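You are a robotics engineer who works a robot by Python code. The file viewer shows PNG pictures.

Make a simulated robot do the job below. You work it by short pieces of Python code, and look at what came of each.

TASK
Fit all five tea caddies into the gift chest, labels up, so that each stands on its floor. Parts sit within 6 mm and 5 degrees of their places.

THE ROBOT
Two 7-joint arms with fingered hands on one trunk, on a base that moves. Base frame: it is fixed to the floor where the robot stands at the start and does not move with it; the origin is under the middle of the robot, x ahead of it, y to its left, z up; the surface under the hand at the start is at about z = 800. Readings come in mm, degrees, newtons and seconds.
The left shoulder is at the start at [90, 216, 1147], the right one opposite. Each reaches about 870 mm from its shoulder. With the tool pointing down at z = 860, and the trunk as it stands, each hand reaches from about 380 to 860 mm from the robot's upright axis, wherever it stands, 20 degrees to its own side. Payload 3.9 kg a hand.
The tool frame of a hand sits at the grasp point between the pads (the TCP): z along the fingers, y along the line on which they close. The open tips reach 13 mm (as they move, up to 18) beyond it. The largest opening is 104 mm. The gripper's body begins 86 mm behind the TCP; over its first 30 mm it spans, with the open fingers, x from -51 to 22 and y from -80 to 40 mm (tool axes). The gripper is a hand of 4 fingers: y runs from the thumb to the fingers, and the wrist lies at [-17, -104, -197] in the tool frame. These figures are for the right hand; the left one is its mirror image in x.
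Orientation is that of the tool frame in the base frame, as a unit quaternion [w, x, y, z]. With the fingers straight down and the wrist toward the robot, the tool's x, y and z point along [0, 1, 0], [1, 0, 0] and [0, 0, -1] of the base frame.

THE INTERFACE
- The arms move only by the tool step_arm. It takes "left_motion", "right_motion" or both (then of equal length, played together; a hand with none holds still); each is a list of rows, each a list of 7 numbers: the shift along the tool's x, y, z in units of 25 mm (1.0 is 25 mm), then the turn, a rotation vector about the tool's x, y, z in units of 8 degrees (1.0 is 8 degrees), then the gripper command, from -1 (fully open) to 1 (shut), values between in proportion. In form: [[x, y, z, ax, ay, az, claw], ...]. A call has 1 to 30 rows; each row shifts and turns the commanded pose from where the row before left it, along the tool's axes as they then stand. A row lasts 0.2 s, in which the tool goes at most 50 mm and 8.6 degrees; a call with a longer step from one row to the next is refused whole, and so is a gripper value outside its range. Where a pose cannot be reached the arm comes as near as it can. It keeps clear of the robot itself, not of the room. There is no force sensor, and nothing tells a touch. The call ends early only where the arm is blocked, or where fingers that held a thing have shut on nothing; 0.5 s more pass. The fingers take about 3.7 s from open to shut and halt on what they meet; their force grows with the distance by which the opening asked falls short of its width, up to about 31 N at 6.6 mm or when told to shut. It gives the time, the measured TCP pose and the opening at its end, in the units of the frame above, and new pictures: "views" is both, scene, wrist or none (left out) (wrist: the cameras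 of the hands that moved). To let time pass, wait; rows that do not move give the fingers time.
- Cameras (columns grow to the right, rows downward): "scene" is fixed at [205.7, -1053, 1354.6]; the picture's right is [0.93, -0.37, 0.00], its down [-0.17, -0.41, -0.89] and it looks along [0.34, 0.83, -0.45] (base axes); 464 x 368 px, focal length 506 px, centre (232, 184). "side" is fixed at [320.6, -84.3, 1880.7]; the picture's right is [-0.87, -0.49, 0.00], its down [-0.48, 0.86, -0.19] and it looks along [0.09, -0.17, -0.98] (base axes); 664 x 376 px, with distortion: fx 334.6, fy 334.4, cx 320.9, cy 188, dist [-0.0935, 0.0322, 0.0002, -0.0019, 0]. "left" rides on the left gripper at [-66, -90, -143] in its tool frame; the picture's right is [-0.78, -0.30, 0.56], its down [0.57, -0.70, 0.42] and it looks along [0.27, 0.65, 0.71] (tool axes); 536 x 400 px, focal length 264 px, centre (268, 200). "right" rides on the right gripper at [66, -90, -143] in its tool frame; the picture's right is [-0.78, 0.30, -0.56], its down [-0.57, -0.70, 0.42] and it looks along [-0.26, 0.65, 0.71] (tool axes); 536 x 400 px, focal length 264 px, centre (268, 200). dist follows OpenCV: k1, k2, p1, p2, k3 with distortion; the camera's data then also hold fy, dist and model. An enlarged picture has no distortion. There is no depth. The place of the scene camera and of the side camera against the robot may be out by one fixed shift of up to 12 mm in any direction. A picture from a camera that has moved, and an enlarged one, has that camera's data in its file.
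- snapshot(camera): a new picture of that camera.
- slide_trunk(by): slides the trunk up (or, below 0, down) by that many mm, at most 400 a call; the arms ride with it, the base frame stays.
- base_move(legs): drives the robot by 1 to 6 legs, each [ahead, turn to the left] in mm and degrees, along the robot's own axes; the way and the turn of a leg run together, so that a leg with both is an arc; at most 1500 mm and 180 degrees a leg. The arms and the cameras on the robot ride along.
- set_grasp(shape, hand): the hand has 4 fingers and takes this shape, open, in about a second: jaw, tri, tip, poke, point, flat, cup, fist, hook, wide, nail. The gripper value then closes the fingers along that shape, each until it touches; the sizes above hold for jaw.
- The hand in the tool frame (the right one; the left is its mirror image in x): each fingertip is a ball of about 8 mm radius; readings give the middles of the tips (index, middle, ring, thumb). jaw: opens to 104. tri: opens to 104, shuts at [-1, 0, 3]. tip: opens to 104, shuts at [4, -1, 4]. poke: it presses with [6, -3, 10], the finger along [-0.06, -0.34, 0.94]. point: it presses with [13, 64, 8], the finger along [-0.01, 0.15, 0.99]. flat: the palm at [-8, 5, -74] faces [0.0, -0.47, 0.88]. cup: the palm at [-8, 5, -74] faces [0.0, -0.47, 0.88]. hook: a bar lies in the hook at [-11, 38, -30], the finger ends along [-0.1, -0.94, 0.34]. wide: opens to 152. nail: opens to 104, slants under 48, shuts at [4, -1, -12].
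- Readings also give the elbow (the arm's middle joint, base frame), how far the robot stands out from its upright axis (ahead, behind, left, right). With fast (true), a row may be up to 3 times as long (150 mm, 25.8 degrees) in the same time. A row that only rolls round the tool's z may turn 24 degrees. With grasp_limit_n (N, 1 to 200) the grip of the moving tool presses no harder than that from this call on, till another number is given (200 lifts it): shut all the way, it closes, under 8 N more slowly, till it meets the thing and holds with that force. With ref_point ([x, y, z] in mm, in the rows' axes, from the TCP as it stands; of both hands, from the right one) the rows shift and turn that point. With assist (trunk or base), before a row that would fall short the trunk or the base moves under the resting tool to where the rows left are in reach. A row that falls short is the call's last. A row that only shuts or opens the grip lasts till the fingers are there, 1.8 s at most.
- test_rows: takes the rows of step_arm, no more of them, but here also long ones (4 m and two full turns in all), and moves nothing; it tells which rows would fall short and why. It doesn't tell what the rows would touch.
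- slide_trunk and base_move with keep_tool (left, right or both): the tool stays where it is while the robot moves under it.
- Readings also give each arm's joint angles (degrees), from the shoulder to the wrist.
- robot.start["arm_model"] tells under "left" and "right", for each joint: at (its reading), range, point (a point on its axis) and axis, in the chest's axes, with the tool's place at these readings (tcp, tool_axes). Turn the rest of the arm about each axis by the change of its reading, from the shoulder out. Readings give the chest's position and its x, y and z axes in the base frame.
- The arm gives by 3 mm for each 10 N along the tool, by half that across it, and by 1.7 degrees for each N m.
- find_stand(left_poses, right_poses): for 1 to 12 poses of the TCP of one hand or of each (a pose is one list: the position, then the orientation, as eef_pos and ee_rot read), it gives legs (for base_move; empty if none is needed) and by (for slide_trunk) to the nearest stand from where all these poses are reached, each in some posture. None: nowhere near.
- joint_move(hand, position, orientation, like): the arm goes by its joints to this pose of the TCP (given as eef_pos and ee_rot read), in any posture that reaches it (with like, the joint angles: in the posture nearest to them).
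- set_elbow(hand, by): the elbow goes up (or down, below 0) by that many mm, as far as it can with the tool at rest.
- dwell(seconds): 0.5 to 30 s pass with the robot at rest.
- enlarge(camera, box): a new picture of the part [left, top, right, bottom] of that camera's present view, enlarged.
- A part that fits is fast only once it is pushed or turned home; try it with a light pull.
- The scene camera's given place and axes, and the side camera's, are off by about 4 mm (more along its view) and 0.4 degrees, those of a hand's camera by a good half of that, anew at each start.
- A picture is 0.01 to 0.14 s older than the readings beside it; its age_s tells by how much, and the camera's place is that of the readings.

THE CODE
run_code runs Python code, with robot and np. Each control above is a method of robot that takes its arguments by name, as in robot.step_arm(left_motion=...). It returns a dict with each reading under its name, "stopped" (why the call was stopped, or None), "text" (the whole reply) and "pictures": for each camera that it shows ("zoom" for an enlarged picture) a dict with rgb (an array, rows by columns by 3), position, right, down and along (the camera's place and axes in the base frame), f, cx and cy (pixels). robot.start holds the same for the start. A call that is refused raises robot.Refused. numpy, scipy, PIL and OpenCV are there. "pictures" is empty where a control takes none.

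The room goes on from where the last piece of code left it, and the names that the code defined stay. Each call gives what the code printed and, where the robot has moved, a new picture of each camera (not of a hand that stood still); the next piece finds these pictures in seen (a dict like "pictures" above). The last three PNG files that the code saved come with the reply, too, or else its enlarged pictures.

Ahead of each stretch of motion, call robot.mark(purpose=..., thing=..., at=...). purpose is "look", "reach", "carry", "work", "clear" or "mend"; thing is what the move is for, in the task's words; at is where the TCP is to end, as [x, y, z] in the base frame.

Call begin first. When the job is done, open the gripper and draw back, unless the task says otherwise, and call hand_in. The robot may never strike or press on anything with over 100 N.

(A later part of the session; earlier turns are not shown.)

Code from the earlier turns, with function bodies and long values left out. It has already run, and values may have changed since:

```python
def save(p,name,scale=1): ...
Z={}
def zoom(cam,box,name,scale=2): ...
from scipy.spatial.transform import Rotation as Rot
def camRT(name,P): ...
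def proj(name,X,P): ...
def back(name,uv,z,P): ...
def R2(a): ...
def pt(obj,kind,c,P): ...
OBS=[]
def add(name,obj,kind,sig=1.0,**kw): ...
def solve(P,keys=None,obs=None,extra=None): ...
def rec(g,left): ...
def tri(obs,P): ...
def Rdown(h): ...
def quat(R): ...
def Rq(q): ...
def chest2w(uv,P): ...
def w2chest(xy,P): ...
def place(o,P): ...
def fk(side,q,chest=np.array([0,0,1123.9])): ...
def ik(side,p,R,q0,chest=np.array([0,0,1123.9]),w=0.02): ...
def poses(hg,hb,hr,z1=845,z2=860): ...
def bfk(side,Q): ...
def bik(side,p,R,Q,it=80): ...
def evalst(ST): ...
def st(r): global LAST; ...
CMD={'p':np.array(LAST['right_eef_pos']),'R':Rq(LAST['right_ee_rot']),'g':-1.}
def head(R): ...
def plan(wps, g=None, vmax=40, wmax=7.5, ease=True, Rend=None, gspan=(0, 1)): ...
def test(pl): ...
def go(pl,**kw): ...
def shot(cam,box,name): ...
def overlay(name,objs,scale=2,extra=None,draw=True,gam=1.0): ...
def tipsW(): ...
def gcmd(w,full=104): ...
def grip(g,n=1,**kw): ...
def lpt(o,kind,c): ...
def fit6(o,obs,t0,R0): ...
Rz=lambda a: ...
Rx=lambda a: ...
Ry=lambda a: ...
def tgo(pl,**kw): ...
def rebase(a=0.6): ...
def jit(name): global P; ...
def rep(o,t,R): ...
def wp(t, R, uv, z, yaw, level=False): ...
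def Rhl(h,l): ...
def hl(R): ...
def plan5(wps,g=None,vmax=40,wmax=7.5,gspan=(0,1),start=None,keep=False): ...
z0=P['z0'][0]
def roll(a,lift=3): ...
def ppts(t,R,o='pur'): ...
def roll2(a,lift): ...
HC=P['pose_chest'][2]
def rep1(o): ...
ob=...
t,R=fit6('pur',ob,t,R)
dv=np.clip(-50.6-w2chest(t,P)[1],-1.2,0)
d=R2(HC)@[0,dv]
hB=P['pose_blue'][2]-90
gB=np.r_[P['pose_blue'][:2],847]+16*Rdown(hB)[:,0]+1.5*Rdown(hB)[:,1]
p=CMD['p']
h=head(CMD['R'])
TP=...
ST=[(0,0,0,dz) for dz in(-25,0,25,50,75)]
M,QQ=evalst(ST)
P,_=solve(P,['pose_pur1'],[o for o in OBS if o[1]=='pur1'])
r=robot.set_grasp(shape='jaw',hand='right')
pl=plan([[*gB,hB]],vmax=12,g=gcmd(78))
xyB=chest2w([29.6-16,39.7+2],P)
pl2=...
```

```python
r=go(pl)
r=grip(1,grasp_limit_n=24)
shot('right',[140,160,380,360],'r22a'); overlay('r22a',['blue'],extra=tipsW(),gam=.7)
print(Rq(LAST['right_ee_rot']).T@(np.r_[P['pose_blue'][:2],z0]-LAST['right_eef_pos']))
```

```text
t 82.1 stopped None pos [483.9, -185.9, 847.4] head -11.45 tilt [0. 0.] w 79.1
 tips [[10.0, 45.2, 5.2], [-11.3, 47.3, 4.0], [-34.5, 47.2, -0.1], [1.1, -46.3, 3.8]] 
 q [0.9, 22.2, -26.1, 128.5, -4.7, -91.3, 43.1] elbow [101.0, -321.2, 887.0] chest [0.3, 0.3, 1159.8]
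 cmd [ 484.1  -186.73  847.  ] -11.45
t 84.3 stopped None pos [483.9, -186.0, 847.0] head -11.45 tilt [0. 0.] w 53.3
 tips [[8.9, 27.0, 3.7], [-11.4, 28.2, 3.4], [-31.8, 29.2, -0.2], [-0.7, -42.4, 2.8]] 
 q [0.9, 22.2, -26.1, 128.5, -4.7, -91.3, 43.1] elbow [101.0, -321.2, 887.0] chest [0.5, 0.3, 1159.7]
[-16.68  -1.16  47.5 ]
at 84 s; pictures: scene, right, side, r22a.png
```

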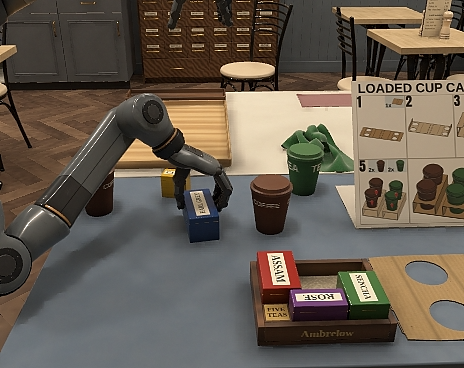

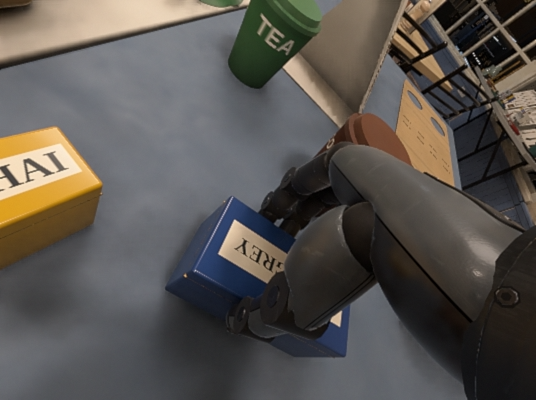

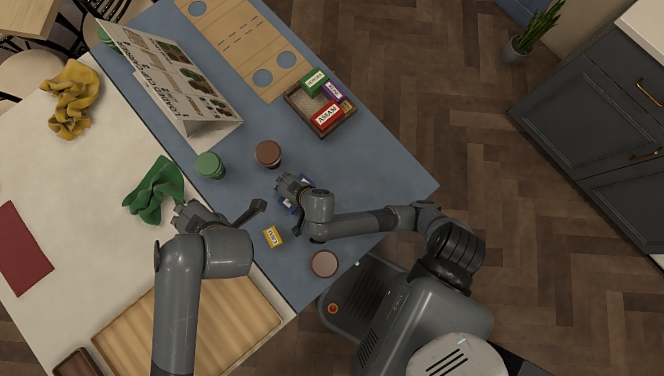

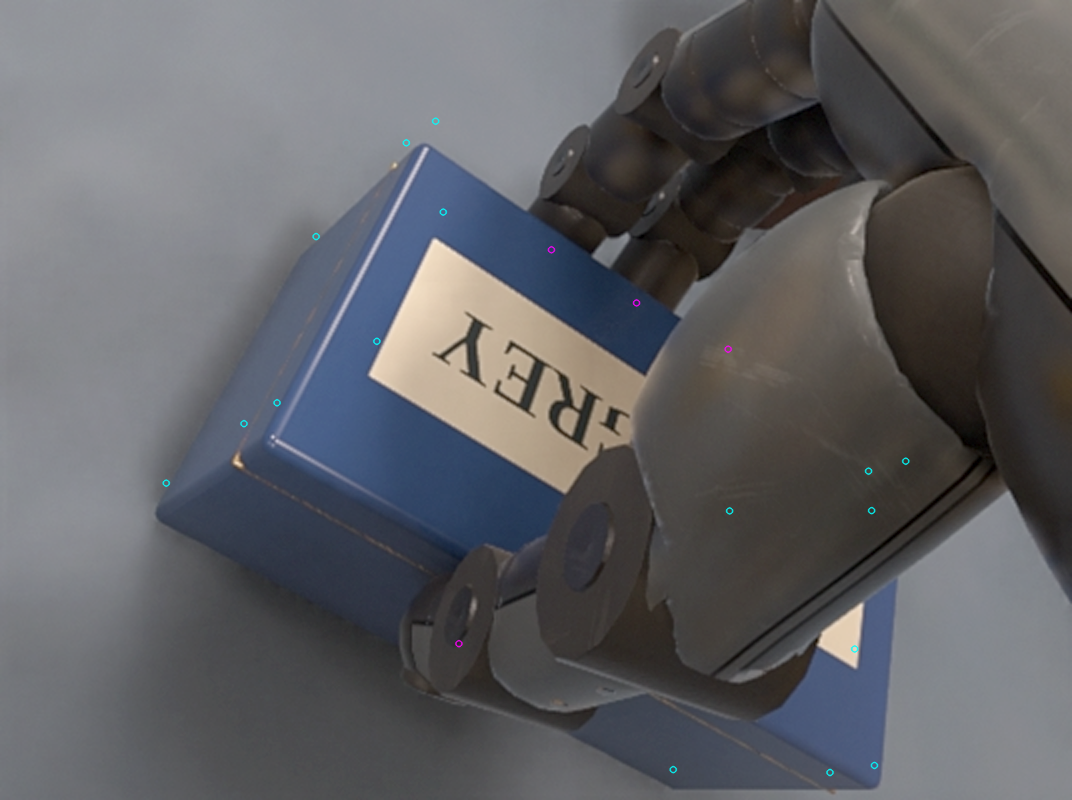

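```python
ob=[('r22a','lab','BR',(434,238)),('r22a','lab','TR',(368,375)),('r22a','lab','TL',(857,668)),('r22a','seam','TR',(235,461)),('r22a','seam','BR',(393,165)),('r22a','seam','TL',(835,793)),('r22a','bot','TR',(156,517)),('r22a','top','BR',(424,143))]
t,R=fit6('blue',ob,np.r_[P['pose_blue'][:2],z0],Rz(P['pose_blue'][2])); rep('blue',t,R)
robot.mark(purpose='carry',thing='Earl Grey tea caddy',at=[float(xyB[0]),float(xyB[1]),858])
r=go(plan([[gB[0],gB[1]-1,862,hB]],vmax=15))
shot('right',[140,160,380,360],'r23a'); overlay('r23a',[],gam=.7)
```

```text
fit rms 0.29
blue bottom centre uv [-189.21  260.04] z 799.6 yaw 99.84 top leans (u,v) deg [0.4 0.1]
  h0 u -228.1..-150.4 v 196.9..323.2 z 799.4..799.9
  h54 u -227.7..-150.0 v 197.0..323.3 z 853.9..854.3
  in tool [-17.54  -5.47  47.38]
t 85.3 stopped None pos [485.2, -187.1, 862.6] head -11.45 tilt [0. 0.] w 53.6
 tips [[8.9, 27.0, 3.7], [-11.4, 28.2, 3.4], [-31.8, 29.2, -0.2], [-0.7, -42.4, 2.8]] 
 q [2.3, 21.9, -25.4, 129.9, -3.9, -93.9, 42.5] elbow [110.1, -319.2, 887.8] chest [0.6, 0.2, 1159.7]
 cmd [ 484.1  -187.73  862.  ] -11.45
at 85 s; pictures: scene, right, side, r23a.png
```

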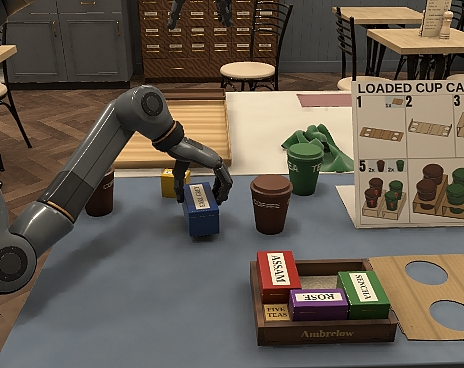

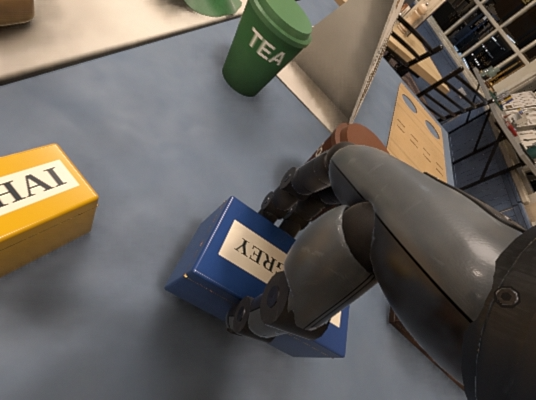

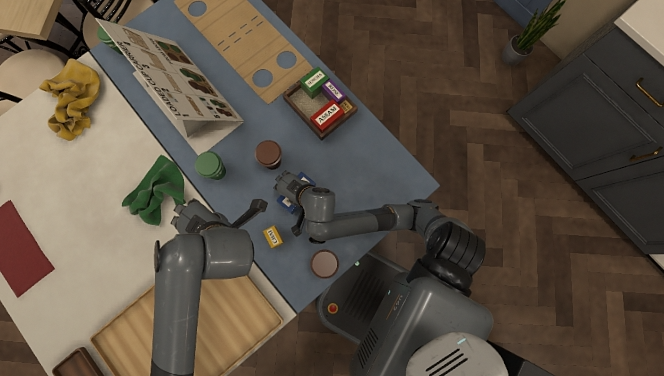

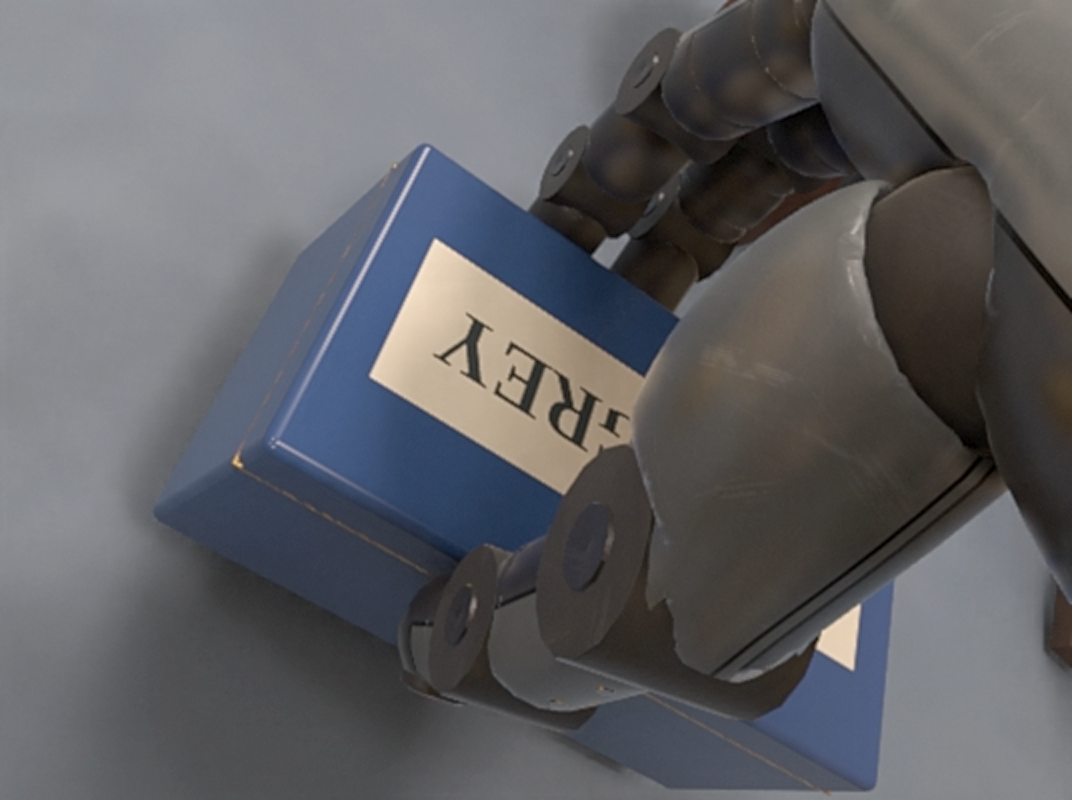

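```python
xyB=chest2w([29.6-17.3,39.7+5.3],P)
pl2=plan5([[482,-200,893,hB+1,0],[478,-275,922,hB+14,0],[510,-400,928,45,0],[xyB[0],xyB[1],921,HC+90-1.3,0]],vmax=28,wmax=7)
r=tgo(pl2)
shot('right',[100,130,400,400],'r24a'); overlay('r24a',['green1','red1','pur1'],gam=.7)
shot('scene',[250,195,400,335],'s24'); overlay('s24',['green1','red1'],gam=.6)
shot('side',[275,65,355,140],'d24'); overlay('d24',['chest'],gam=.6)
```

```text
17 every row is in reach
right fingertips at the last pose, as now bent (base frame): [[594.0, -444.0, 916.0], [613.0, -450.0, 917.0], [633.0, -457.0, 920.0], [578.0, -512.0, 917.0]]
t 89.3 stopped None pos [590.6, -472.3, 919.2] head 68.91 tilt [0.02 0.11] w 53.3
 tips [[8.9, 27.0, 3.7], [-11.4, 28.2, 3.4], [-31.8, 28.2, -0.2], [-0.5, -41.8, 3.2]] 
 q [39.1, 49.5, 6.8, 61.4, 75.9, -103.6, -72.2] elbow [258.5, -420.9, 1049.4] chest [0.4, 0.0, 1159.8]
 cmd [ 591.02 -473.03  921.  ] 68.73
at 89 s; pictures: scene, right, side, r24a.png, s24.png, d24.png
```

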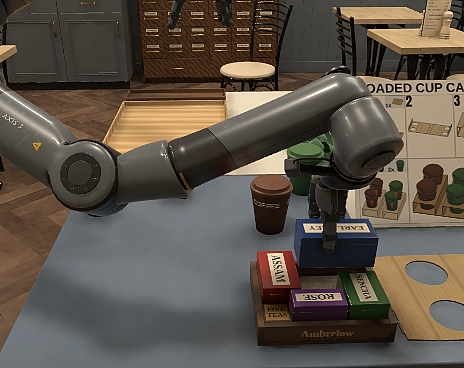

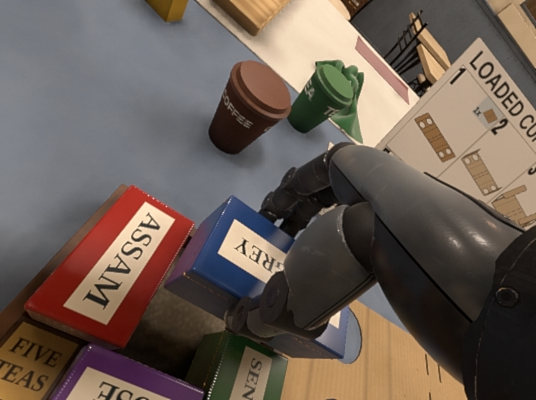

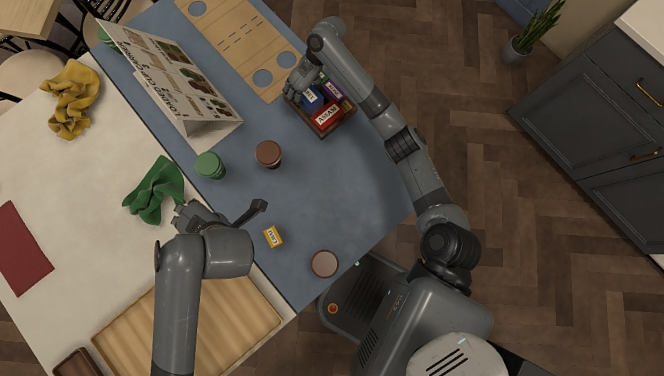

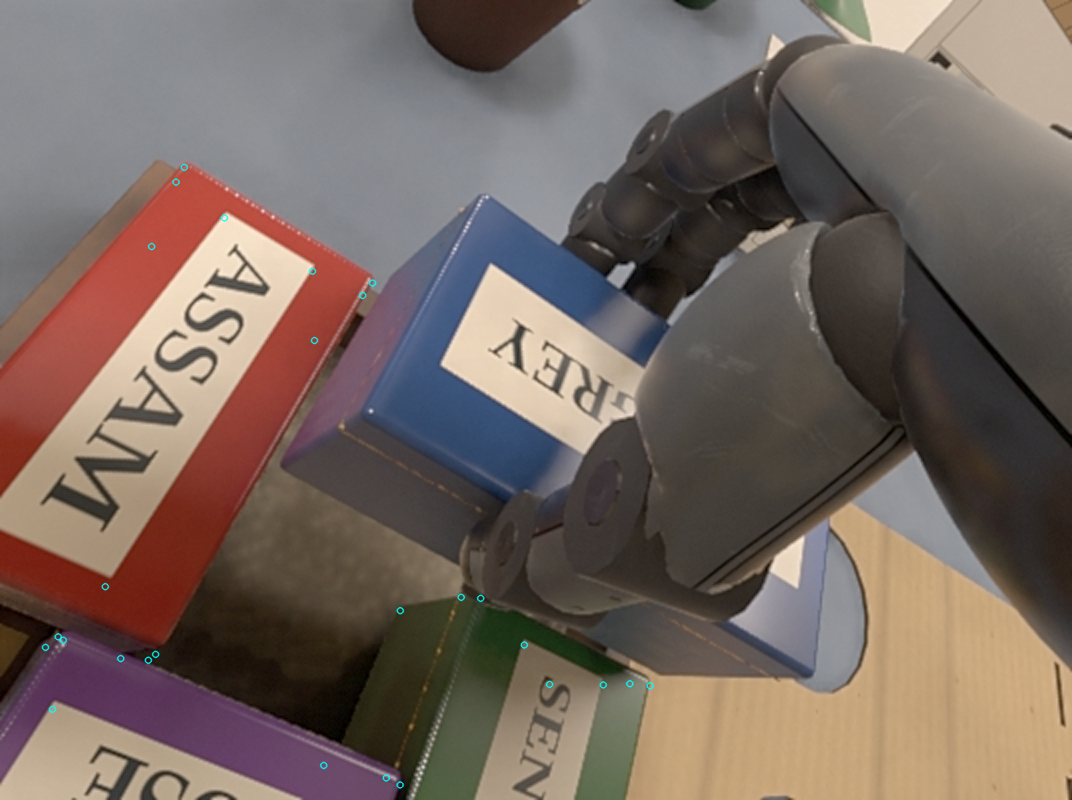

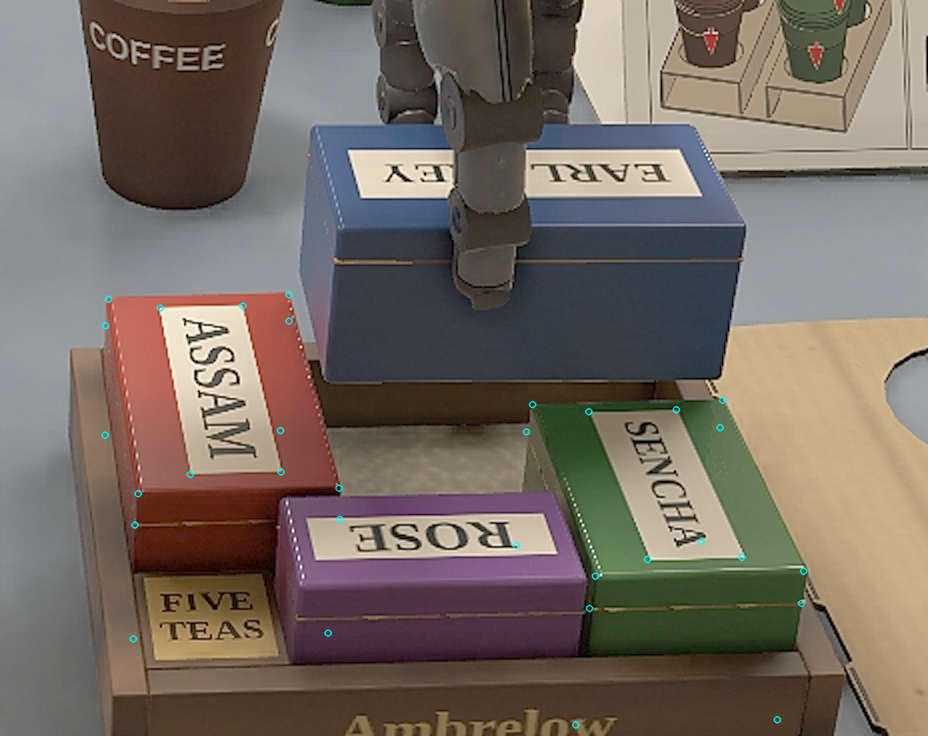

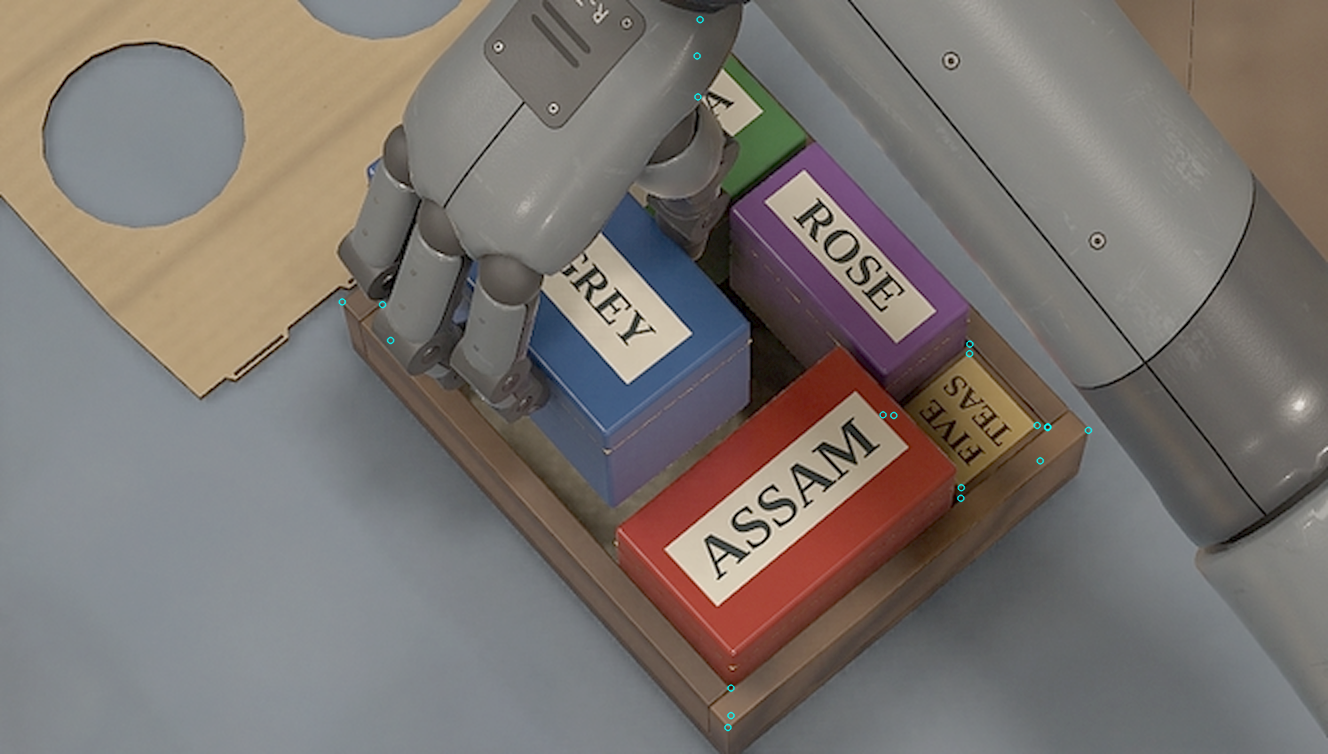

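```python
add('r24a','red1','lab',BL=(226,212),TL=(314,265),TR=(111,577)); add('r24a','pur1','lab',BR=(54,703)); add('r24a','green1','lab',BL=(525,641),TL=(603,680))
add('d24','red1','lab',TL=(664,548),BL=(717,605),TR=(857,391),BR=(910,446))
P,sd=solve(P); HC=P['pose_chest'][2]; z0=P['z0'][0]
for k in ['z0','H','dim_chest','pose_chest','cam_right','dim_blue','jit_'+Z['r24a']['pose']]: print(k,P[k])
rep1('green1'); rep1('red1'); rep1('pur1')
ob=[('s24','lab','BR',(347,150)),('s24','lab','TR',(362,198)),('s24','lab','TL',(702,196)),('s24','lab','BL',(679,149)),('s24','seam','TR',(334,261)),('s24','seam','TL',(743,259)),('s24','bot','TR',(328,381)),('s24','bot','TL',(720,378)),('s24','top','BR',(312,126)),('s24','top','BL',(693,125)),
('d24','lab','TR',(693,333)),('d24','lab','BR',(628,383)),('d24','seam','BR',(607,452)),('d24','seam','TR',(751,341)),('d24','bot','BR',(611,507)),
('r24a','lab','BR',(491,263)),('r24a','lab','TR',(441,365)),('r24a','lab','TL',(797,588)),('r24a','seam','TR',(341,427)),('r24a','seam','BR',(460,210)),('r24a','bot','TR',(280,466)),('r24a','top','BR',(483,193)),('r24a','top','TL',(812,678))]
t,R=fit6('blue',ob,np.array([605,-484,872.]),Rz(HC+180)); rep('blue',t,R)
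t2,R2_=fit6('blue',ob[:15],t,R); rep('blue',t2,R2_)
```

```text
rms 0.597265829512775 max 2.642689752251215
z0 [799.81]
H [54.46 43.2 ]
dim_chest [180.62 140.65   9.71  39.43  39.02  37.84  11.01  38.51]
pose_chest [ 564.15 -510.76  -19.93]
cam_right [-0.18 -2.3  -1.72  0.03 -0.01 -0.09]
dim_blue [118.13  58.36 100.15  26.08]
jit_496.7_1062.8 [ 0.11 -0.57 -0.28 -0.04 -0.02  0.02]
green bottom centre uv [ 60.29 -30.19] z 810.8 yaw -90.12 top leans (u,v) deg [0. 0.]
  h0 u 31.0..89.6 v -69.5..9.1 z 810.8..810.8
  h54 u 31.0..89.6 v -69.5..9.1 z 865.3..865.3
  in tool [-50.09 -74.57 108.22]
red bottom centre uv [-60.71  20.27] z 810.8 yaw -89.68 top leans (u,v) deg [0. 0.]
  h0 u -90.3..-31.1 v -29.0..69.6 z 810.8..810.8
  h54 u -90.3..-31.1 v -29.0..69.6 z 865.3..865.3
  in tool [ 71.9  -26.57 108.36]
pur bottom centre uv [-10.13 -50.98] z 810.8 yaw 179.64 top leans (u,v) deg [0. 0.]
  h0 u -49.6..29.4 v -70.4..-31.5 z 810.8..810.8
  h54 u -49.6..29.4 v -70.4..-31.5 z 865.3..865.3
  in tool [ 19.9  -96.79 108.2 ]
fit rms 0.53
blue bottom centre uv [28.86 38.29] z 872.2 yaw 179.32 top leans (u,v) deg [ 0.73 -0.29]
  h0 u -30.5..88.3 v 8.4..68.2 z 871.3..873.1
  h54 u -29.9..89.0 v 8.1..67.9 z 925.8..927.6
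  in tool [-17.26  -6.62  46.97]
fit rms 0.26
blue bottom centre uv [29.23 38.29] z 872.7 yaw 178.97 top leans (u,v) deg [ 0.47 -0.63]
  h0 u -30.3..88.8 v 8.1..68.5 z 871.9..873.5
  h54 u -29.9..89.3 v 7.5..67.9 z 926.3..928.0
  in tool [-17.63  -6.62  46.47]
at 89 s; pictures: none, as the robot has not moved
```

```python
R=Rot.from_matrix([R,R,R2_]).mean().as_matrix(); t=(2*t+t2)/3
w1,Rn=wp(t,R,[30.2,40.4],868,180,True); w2,Rn=wp(t,R,[30.0,40.1],843,180,True)
r=tgo(plan([w1,w2],vmax=8,Rend=Rn))
shot('right',[80,130,380,400],'r25a'); overlay('r25a',['green1','red1','pur1'],gam=.7)
shot('scene',[250,215,400,335],'s25'); overlay('s25',['green1','red1'],gam=.6)
shot('side',[275,65,355,140],'d25'); overlay('d25',['chest'],gam=.6)
```

```text
6 every row is in reach
right fingertips at the last pose, as now bent (base frame): [[595.0, -442.0, 887.0], [614.0, -448.0, 888.0], [633.0, -455.0, 891.0], [579.0, -510.0, 888.0]]
t 90.8 stopped None pos [593.3, -469.3, 890.7] head 69.60 tilt [ 0.37 -0.53] w 53.3
 tips [[8.9, 27.0, 3.7], [-11.4, 28.2, 3.4], [-31.8, 28.2, -0.2], [-0.5, -41.8, 3.2]] 
 q [37.8, 48.0, 5.7, 60.1, 74.8, -100.9, -75.1] elbow [258.9, -417.9, 1038.4] chest [0.4, 0.0, 1159.8]
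 cmd [ 592.04 -471.39  891.38] 69.53
at 91 s; pictures: scene, right, side, r25a.png, s25.png, d25.png
```

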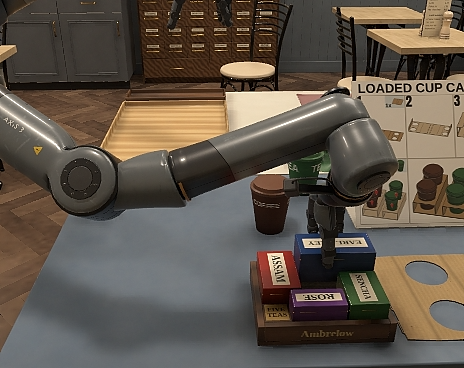

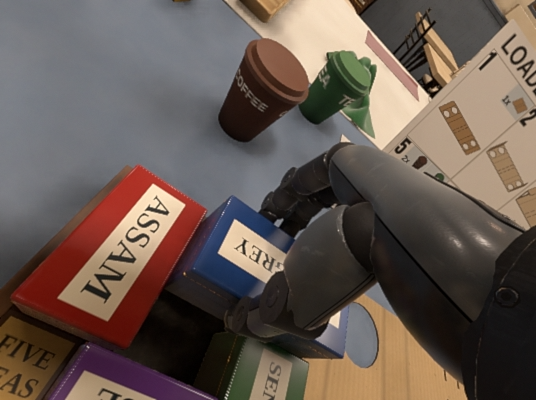

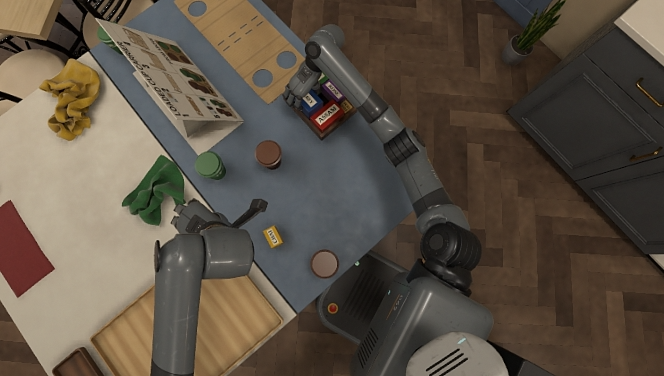

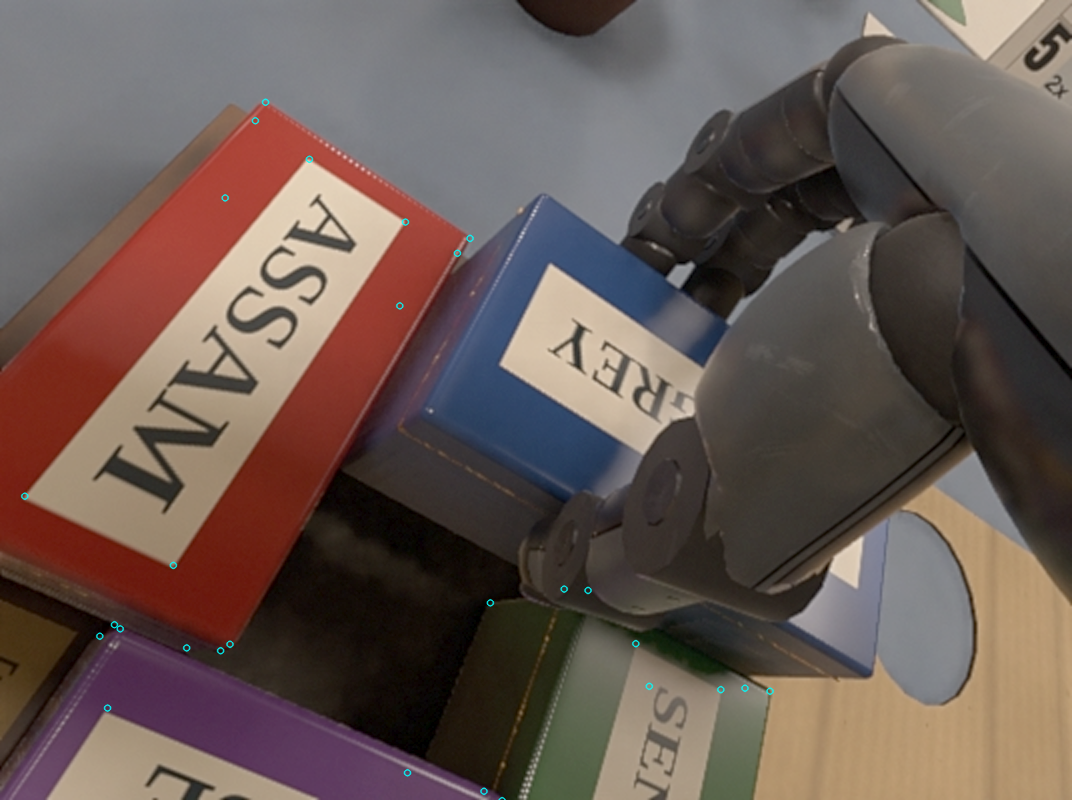

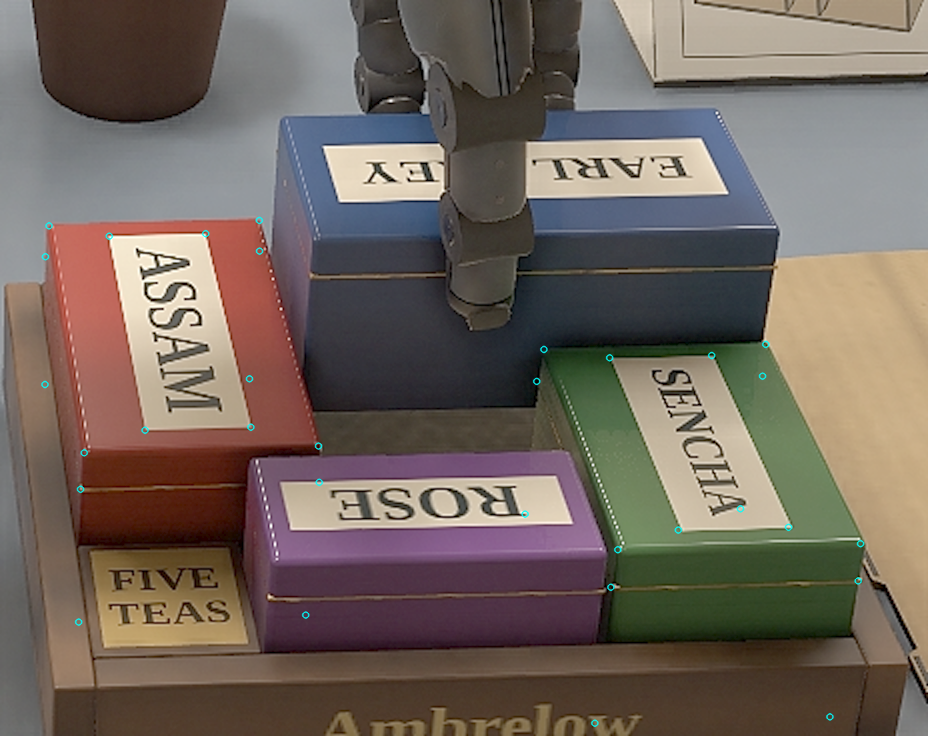

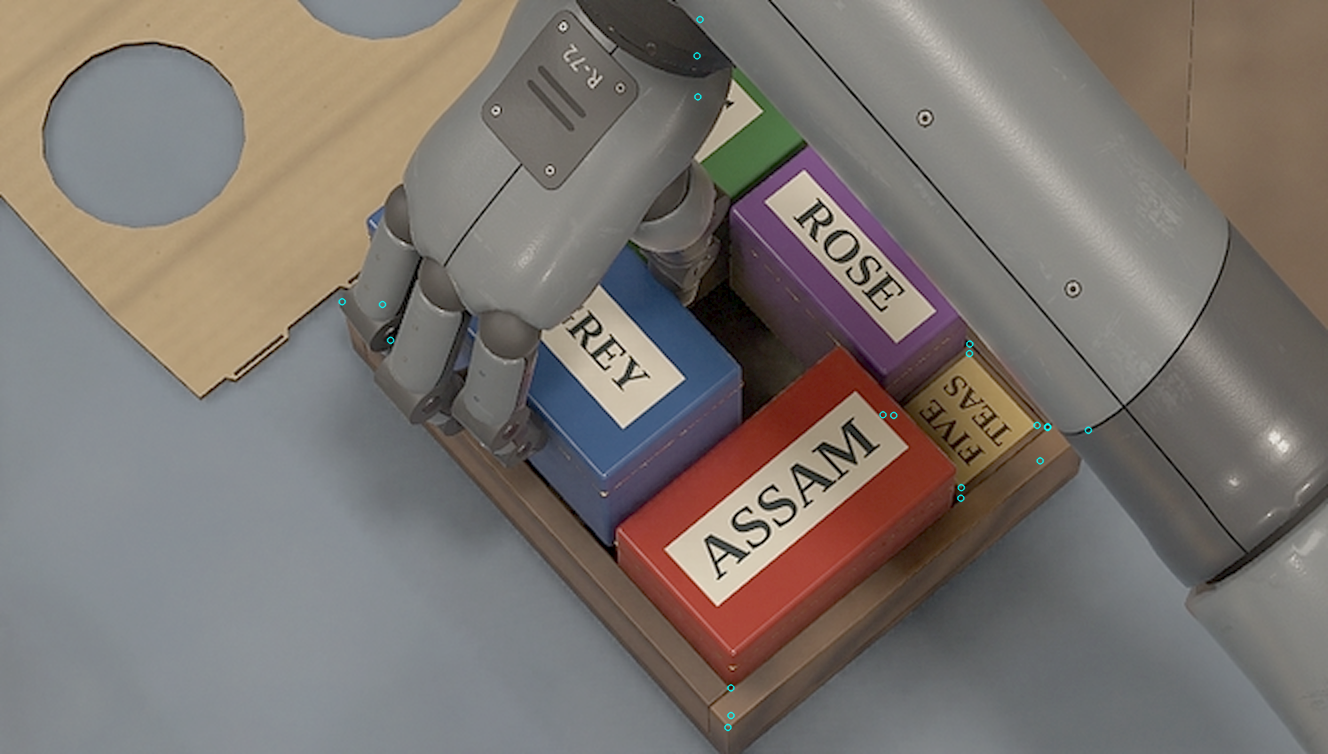

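```python
add('r25a','red1','lab',BL=(309,159),TL=(405,221),TR=(172,565),BR=(24,497)); add('r25a','pur1','lab',BR=(106,713)); add('r25a','green1','lab',BL=(635,645),TL=(720,690)); jit('r25a')
ob=[('s25','lab','BR',(323,145)),('s25','lab','TR',(340,202)),('s25','lab','TL',(729,194)),('s25','lab','BL',(701,138)),('s25','seam','TR',(309,275)),('s25','seam','TL',(777,266)),('s25','top','BR',(281,117)),('s25','top','BL',(717,109)),
('d25','lab','TR',(686,378)),('d25','lab','BR',(624,428)),('d25','seam','BR',(603,495)),('d25','seam','TR',(743,385)),
('r25a','lab','BR',(551,263)),('r25a','lab','TR',(500,365)),('r25a','lab','TL',(856,588)),('r25a','seam','TR',(400,427)),('r25a','seam','BR',(519,210)),('r25a','top','BR',(542,193)),('r25a','top','TL',(871,678))]
t,R=fit6('blue',ob,t,R); rep('blue',t,R)
t2,R2_=fit6('blue',ob[:12],t,R); rep('blue',t2,R2_)
```

```text
rms 0.8003352386009727 max 2.9780771378764825
jit_498.2_1034.0 [ 0.08  0.21 -0.18 -0.01 -0.02 -0.  ]
fit rms 0.52
blue bottom centre uv [30.54 40.53] z 843.1 yaw 179.87 top leans (u,v) deg [0.03 0.31]
  h0 u -28.6..89.7 v 11.2..69.8 z 842.9..843.3
  h54 u -28.6..89.7 v 11.5..70.1 z 897.4..897.7
  in tool [-16.89  -7.93  47.82]
fit rms 0.36
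blue bottom centre uv [30.73 40.65] z 843.5 yaw 179.45 top leans (u,v) deg [-0.17 -0.05]
  h0 u -28.6..90.1 v 10.9..70.4 z 843.3..843.7
  h54 u -28.8..89.9 v 10.9..70.3 z 897.7..898.1
  in tool [-17.08  -7.81  47.45]
at 91 s; pictures: none, as the robot has not moved
```

```python
R=Rot.from_matrix([R,R,R2_]).mean().as_matrix(); t=(2*t+t2)/3
w1,Rn=wp(t,R,[29.4,39.4],839.5,180); w2,Rn=wp(t,R,[29.5,39.5],829,180); w3,Rn=wp(t,R,[29.9,40.4],812,180)
r=tgo(plan([w1,w2,w3],vmax=7,Rend=Rn))
shot('right',[80,130,380,400],'r26a'); overlay('r26a',['green1','red1','pur1'],gam=.7)
shot('scene',[250,225,400,345],'s26'); overlay('s26',['green1','red1'],gam=.6)
shot('side',[275,65,355,140],'d26'); overlay('d26',['chest'],gam=.6)
```

```text
7 every row is in reach
right fingertips at the last pose, as now bent (base frame): [[594.0, -442.0, 855.0], [613.0, -448.0, 856.0], [632.0, -455.0, 860.0], [578.0, -510.0, 856.0]]
t 92.8 stopped None pos [591.7, -470.2, 858.5] head 70.08 tilt [ 0.28 -0.4 ] w 53.3
 tips [[8.9, 27.0, 3.7], [-11.4, 28.2, 3.4], [-31.8, 28.2, -0.2], [-0.5, -41.8, 3.2]] 
 q [37.1, 46.7, 4.6, 57.2, 74.0, -98.5, -78.5] elbow [258.0, -414.5, 1034.8] chest [0.6, 0.0, 1159.8]
 cmd [ 591.25 -471.38  860.16] 69.80
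at 93 s; pictures: scene, right, side, r26a.png, s26.png, d26.png
```

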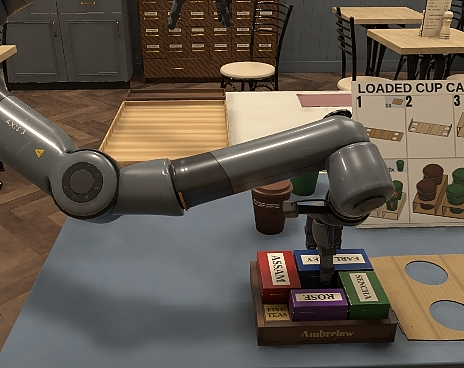

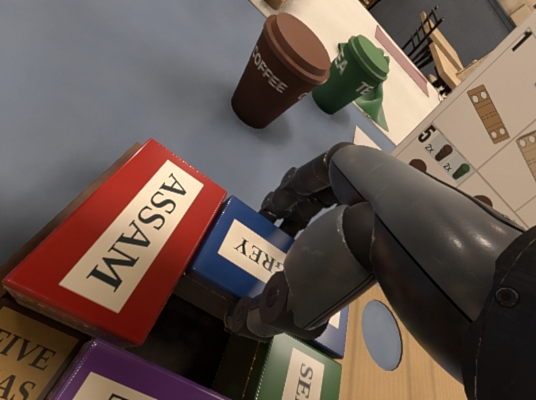

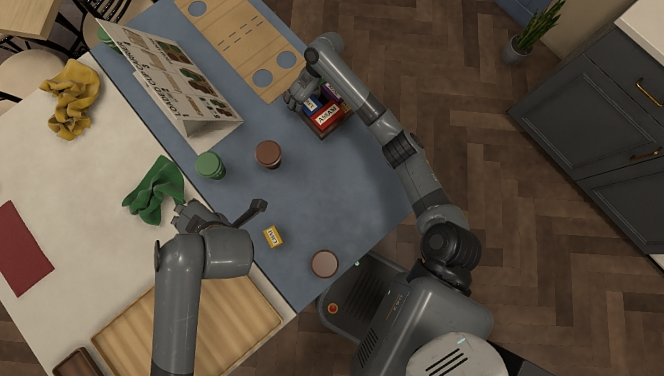

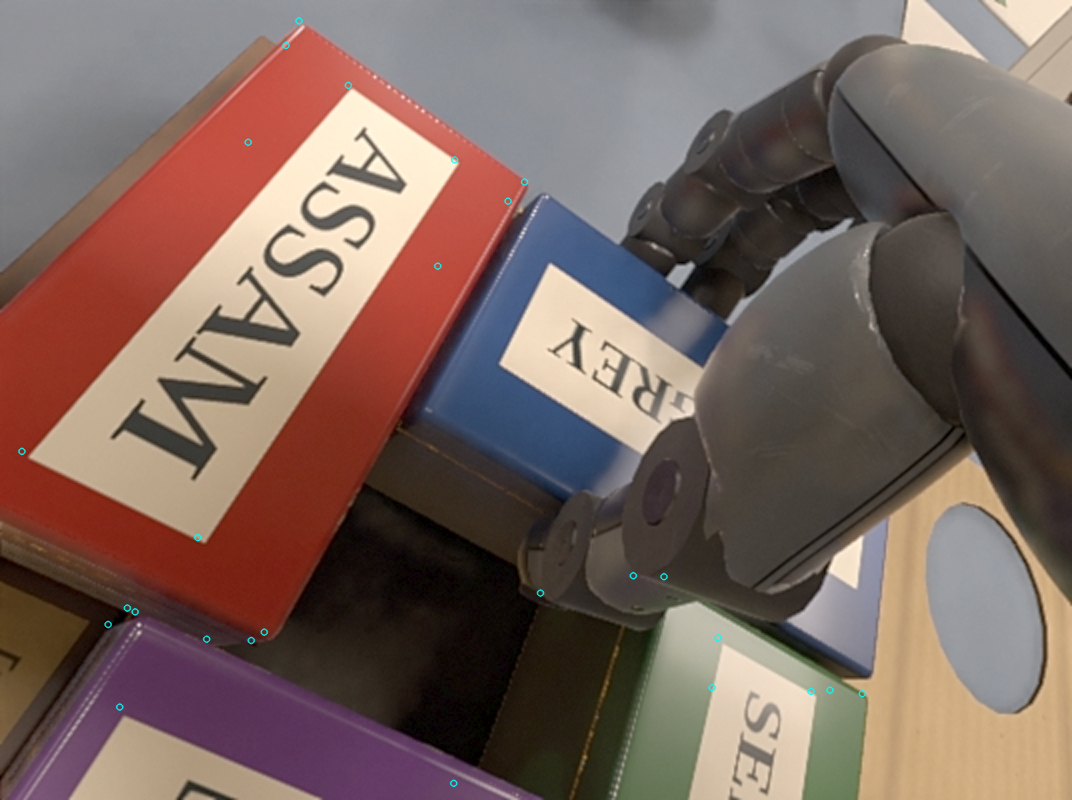

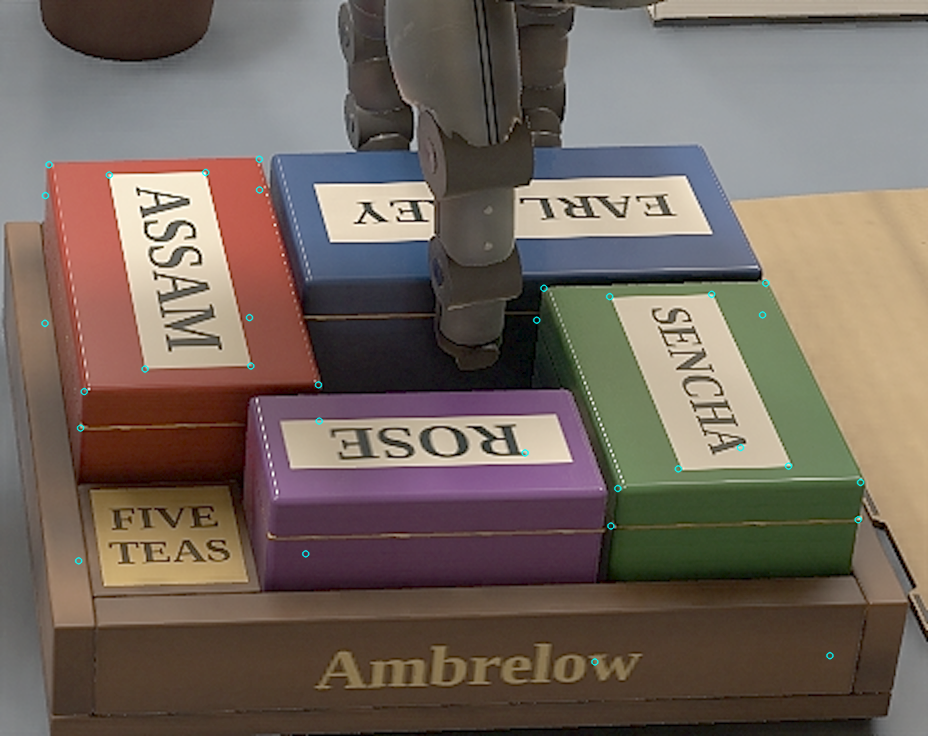

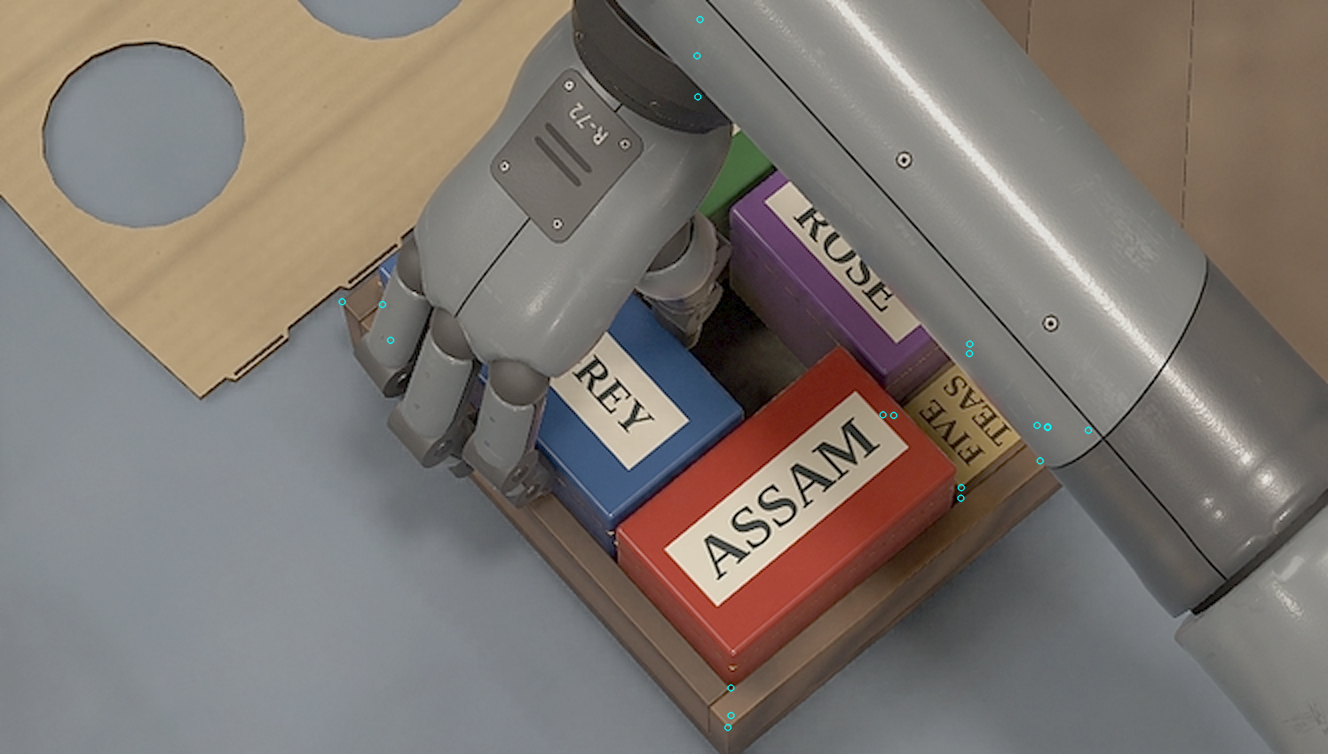

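```python
ob=[('s26','lab','BR',(313,184)),('s26','lab','TR',(330,243)),('s26','lab','TL',(713,234)),('s26','lab','BL',(685,176)),('s26','top','BR',(272,155)),('s26','top','BL',(701,144)),
('d26','lab','TR',(690,421)),('d26','lab','BR',(629,471)),('d26','seam','BR',(610,536))]
t,R=fit6('blue',ob,t,R); rep('blue',t,R)
p=CMD['p']; h=head(CMD['R'])
r=go(plan([[p[0],p[1],p[2]-1.2,h]],vmax=8,Rend=CMD['R']))
robot.mark(purpose='clear',thing='Earl Grey tea caddy',at=[float(p[0]),float(p[1]),900])
r=grip(gcmd(82))
hY=P['pose_yel'][2]+90
gY=np.r_[P['pose_yel'][:2],z0+P['H'][0]-2.5]+1*Rdown(hY)[:,1]
robot.mark(purpose='reach',thing='Chai tea caddy',at=[float(v) for v in gY])
p=CMD['p']; h=head(CMD['R'])
pl=plan([[p[0]-1,p[1],892,h],[525,-400,924,h-3],[480,-240,922,hY+4],[gY[0],gY[1],882,hY]])
r=tgo(pl)
if r and not r['stopped']:
    r=robot.set_grasp(shape='tri',hand='right'); st(r); CMD['g']=-1.
shot('right',[140,160,380,380],'r27a'); overlay('r27a',['yel'],extra=tipsW(),gam=.7)
shot('scene',[250,235,400,350],'s27'); overlay('s27',['green1','red1','pur1'],gam=.6)
shot('side',[280,62,362,142],'d27'); overlay('d27',['green1','red1','pur1'],gam=.6)
```

```text
fit rms 0.34
blue bottom centre uv [30.02 41.09] z 811.7 yaw -179.97 top leans (u,v) deg [-0.02 -0.44]
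  h0 u -29.1..89.1 v 11.9..70.3 z 811.5..812.0
  h54 u -29.1..89.1 v 11.5..69.9 z 865.9..866.4
  in tool [-17.61  -6.2   46.93]
t 93.2 stopped None pos [593.1, -471.5, 857.0] head 70.08 tilt [ 0.28 -0.4 ] w 53.3
 tips [[8.9, 27.0, 3.7], [-11.4, 28.2, 3.4], [-31.8, 28.2, -0.2], [-0.5, -41.8, 3.2]] 
 q [37.2, 46.7, 4.5, 56.9, 74.0, -98.4, -78.7] elbow [256.4, -409.2, 1030.5] chest [0.6, 0.0, 1159.8]
 cmd [ 591.25 -471.38  858.96] 69.80
t 94.7 stopped None pos [592.9, -471.2, 856.8] head 70.08 tilt [ 0.37 -0.53] w 83.3
 tips [[10.6, 48.5, 3.9], [-11.2, 48.2, 3.5], [-33.6, 48.4, 0.8], [-0.4, -50.3, 2.8]] 
 q [37.1, 46.6, 4.6, 57.0, 73.9, -98.3, -78.8] elbow [256.1, -414.6, 1031.2] chest [0.3, 0.2, 1159.8]
15 every row is in reach
right fingertips at the last pose, as now bent (base frame): [[487.0, -1.0, 879.0], [506.0, -13.0, 879.0], [525.0, -25.0, 883.0], [444.0, -90.0, 880.0]]
t 98.1 stopped None pos [470.8, -46.9, 881.9] head 57.48 tilt [-0.05  0.25] w 82.0
 tips [[10.6, 48.5, 3.9], [-10.4, 49.0, 4.4], [-33.6, 48.4, 0.8], [0.2, -48.2, 2.9]] 
 q [18.8, 32.2, -31.0, 128.5, 44.4, -82.5, -0.4] elbow [191.9, -358.8, 930.1] chest [0.9, -1.3, 1159.0]
 cmd [469.79 -48.48 882.  ] 57.30
t 99.0 stopped None pos [470.7, -47.4, 882.1] head 57.48 tilt [0.06 0.22] w 95.6
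 tips [[11.3, 56.8, 3.1], [-10.8, 59.2, 4.4], [-30.5, -7.7, -49.0], [0.1, -59.5, 1.5]] 
 q [18.7, 32.2, -30.9, 128.6, 44.5, -82.4, -0.6] elbow [190.2, -357.5, 930.3] chest [0.9, -1.4, 1158.9]
at 102 s; pictures: scene, right, side, r27a.png, s27.png, d27.png
```

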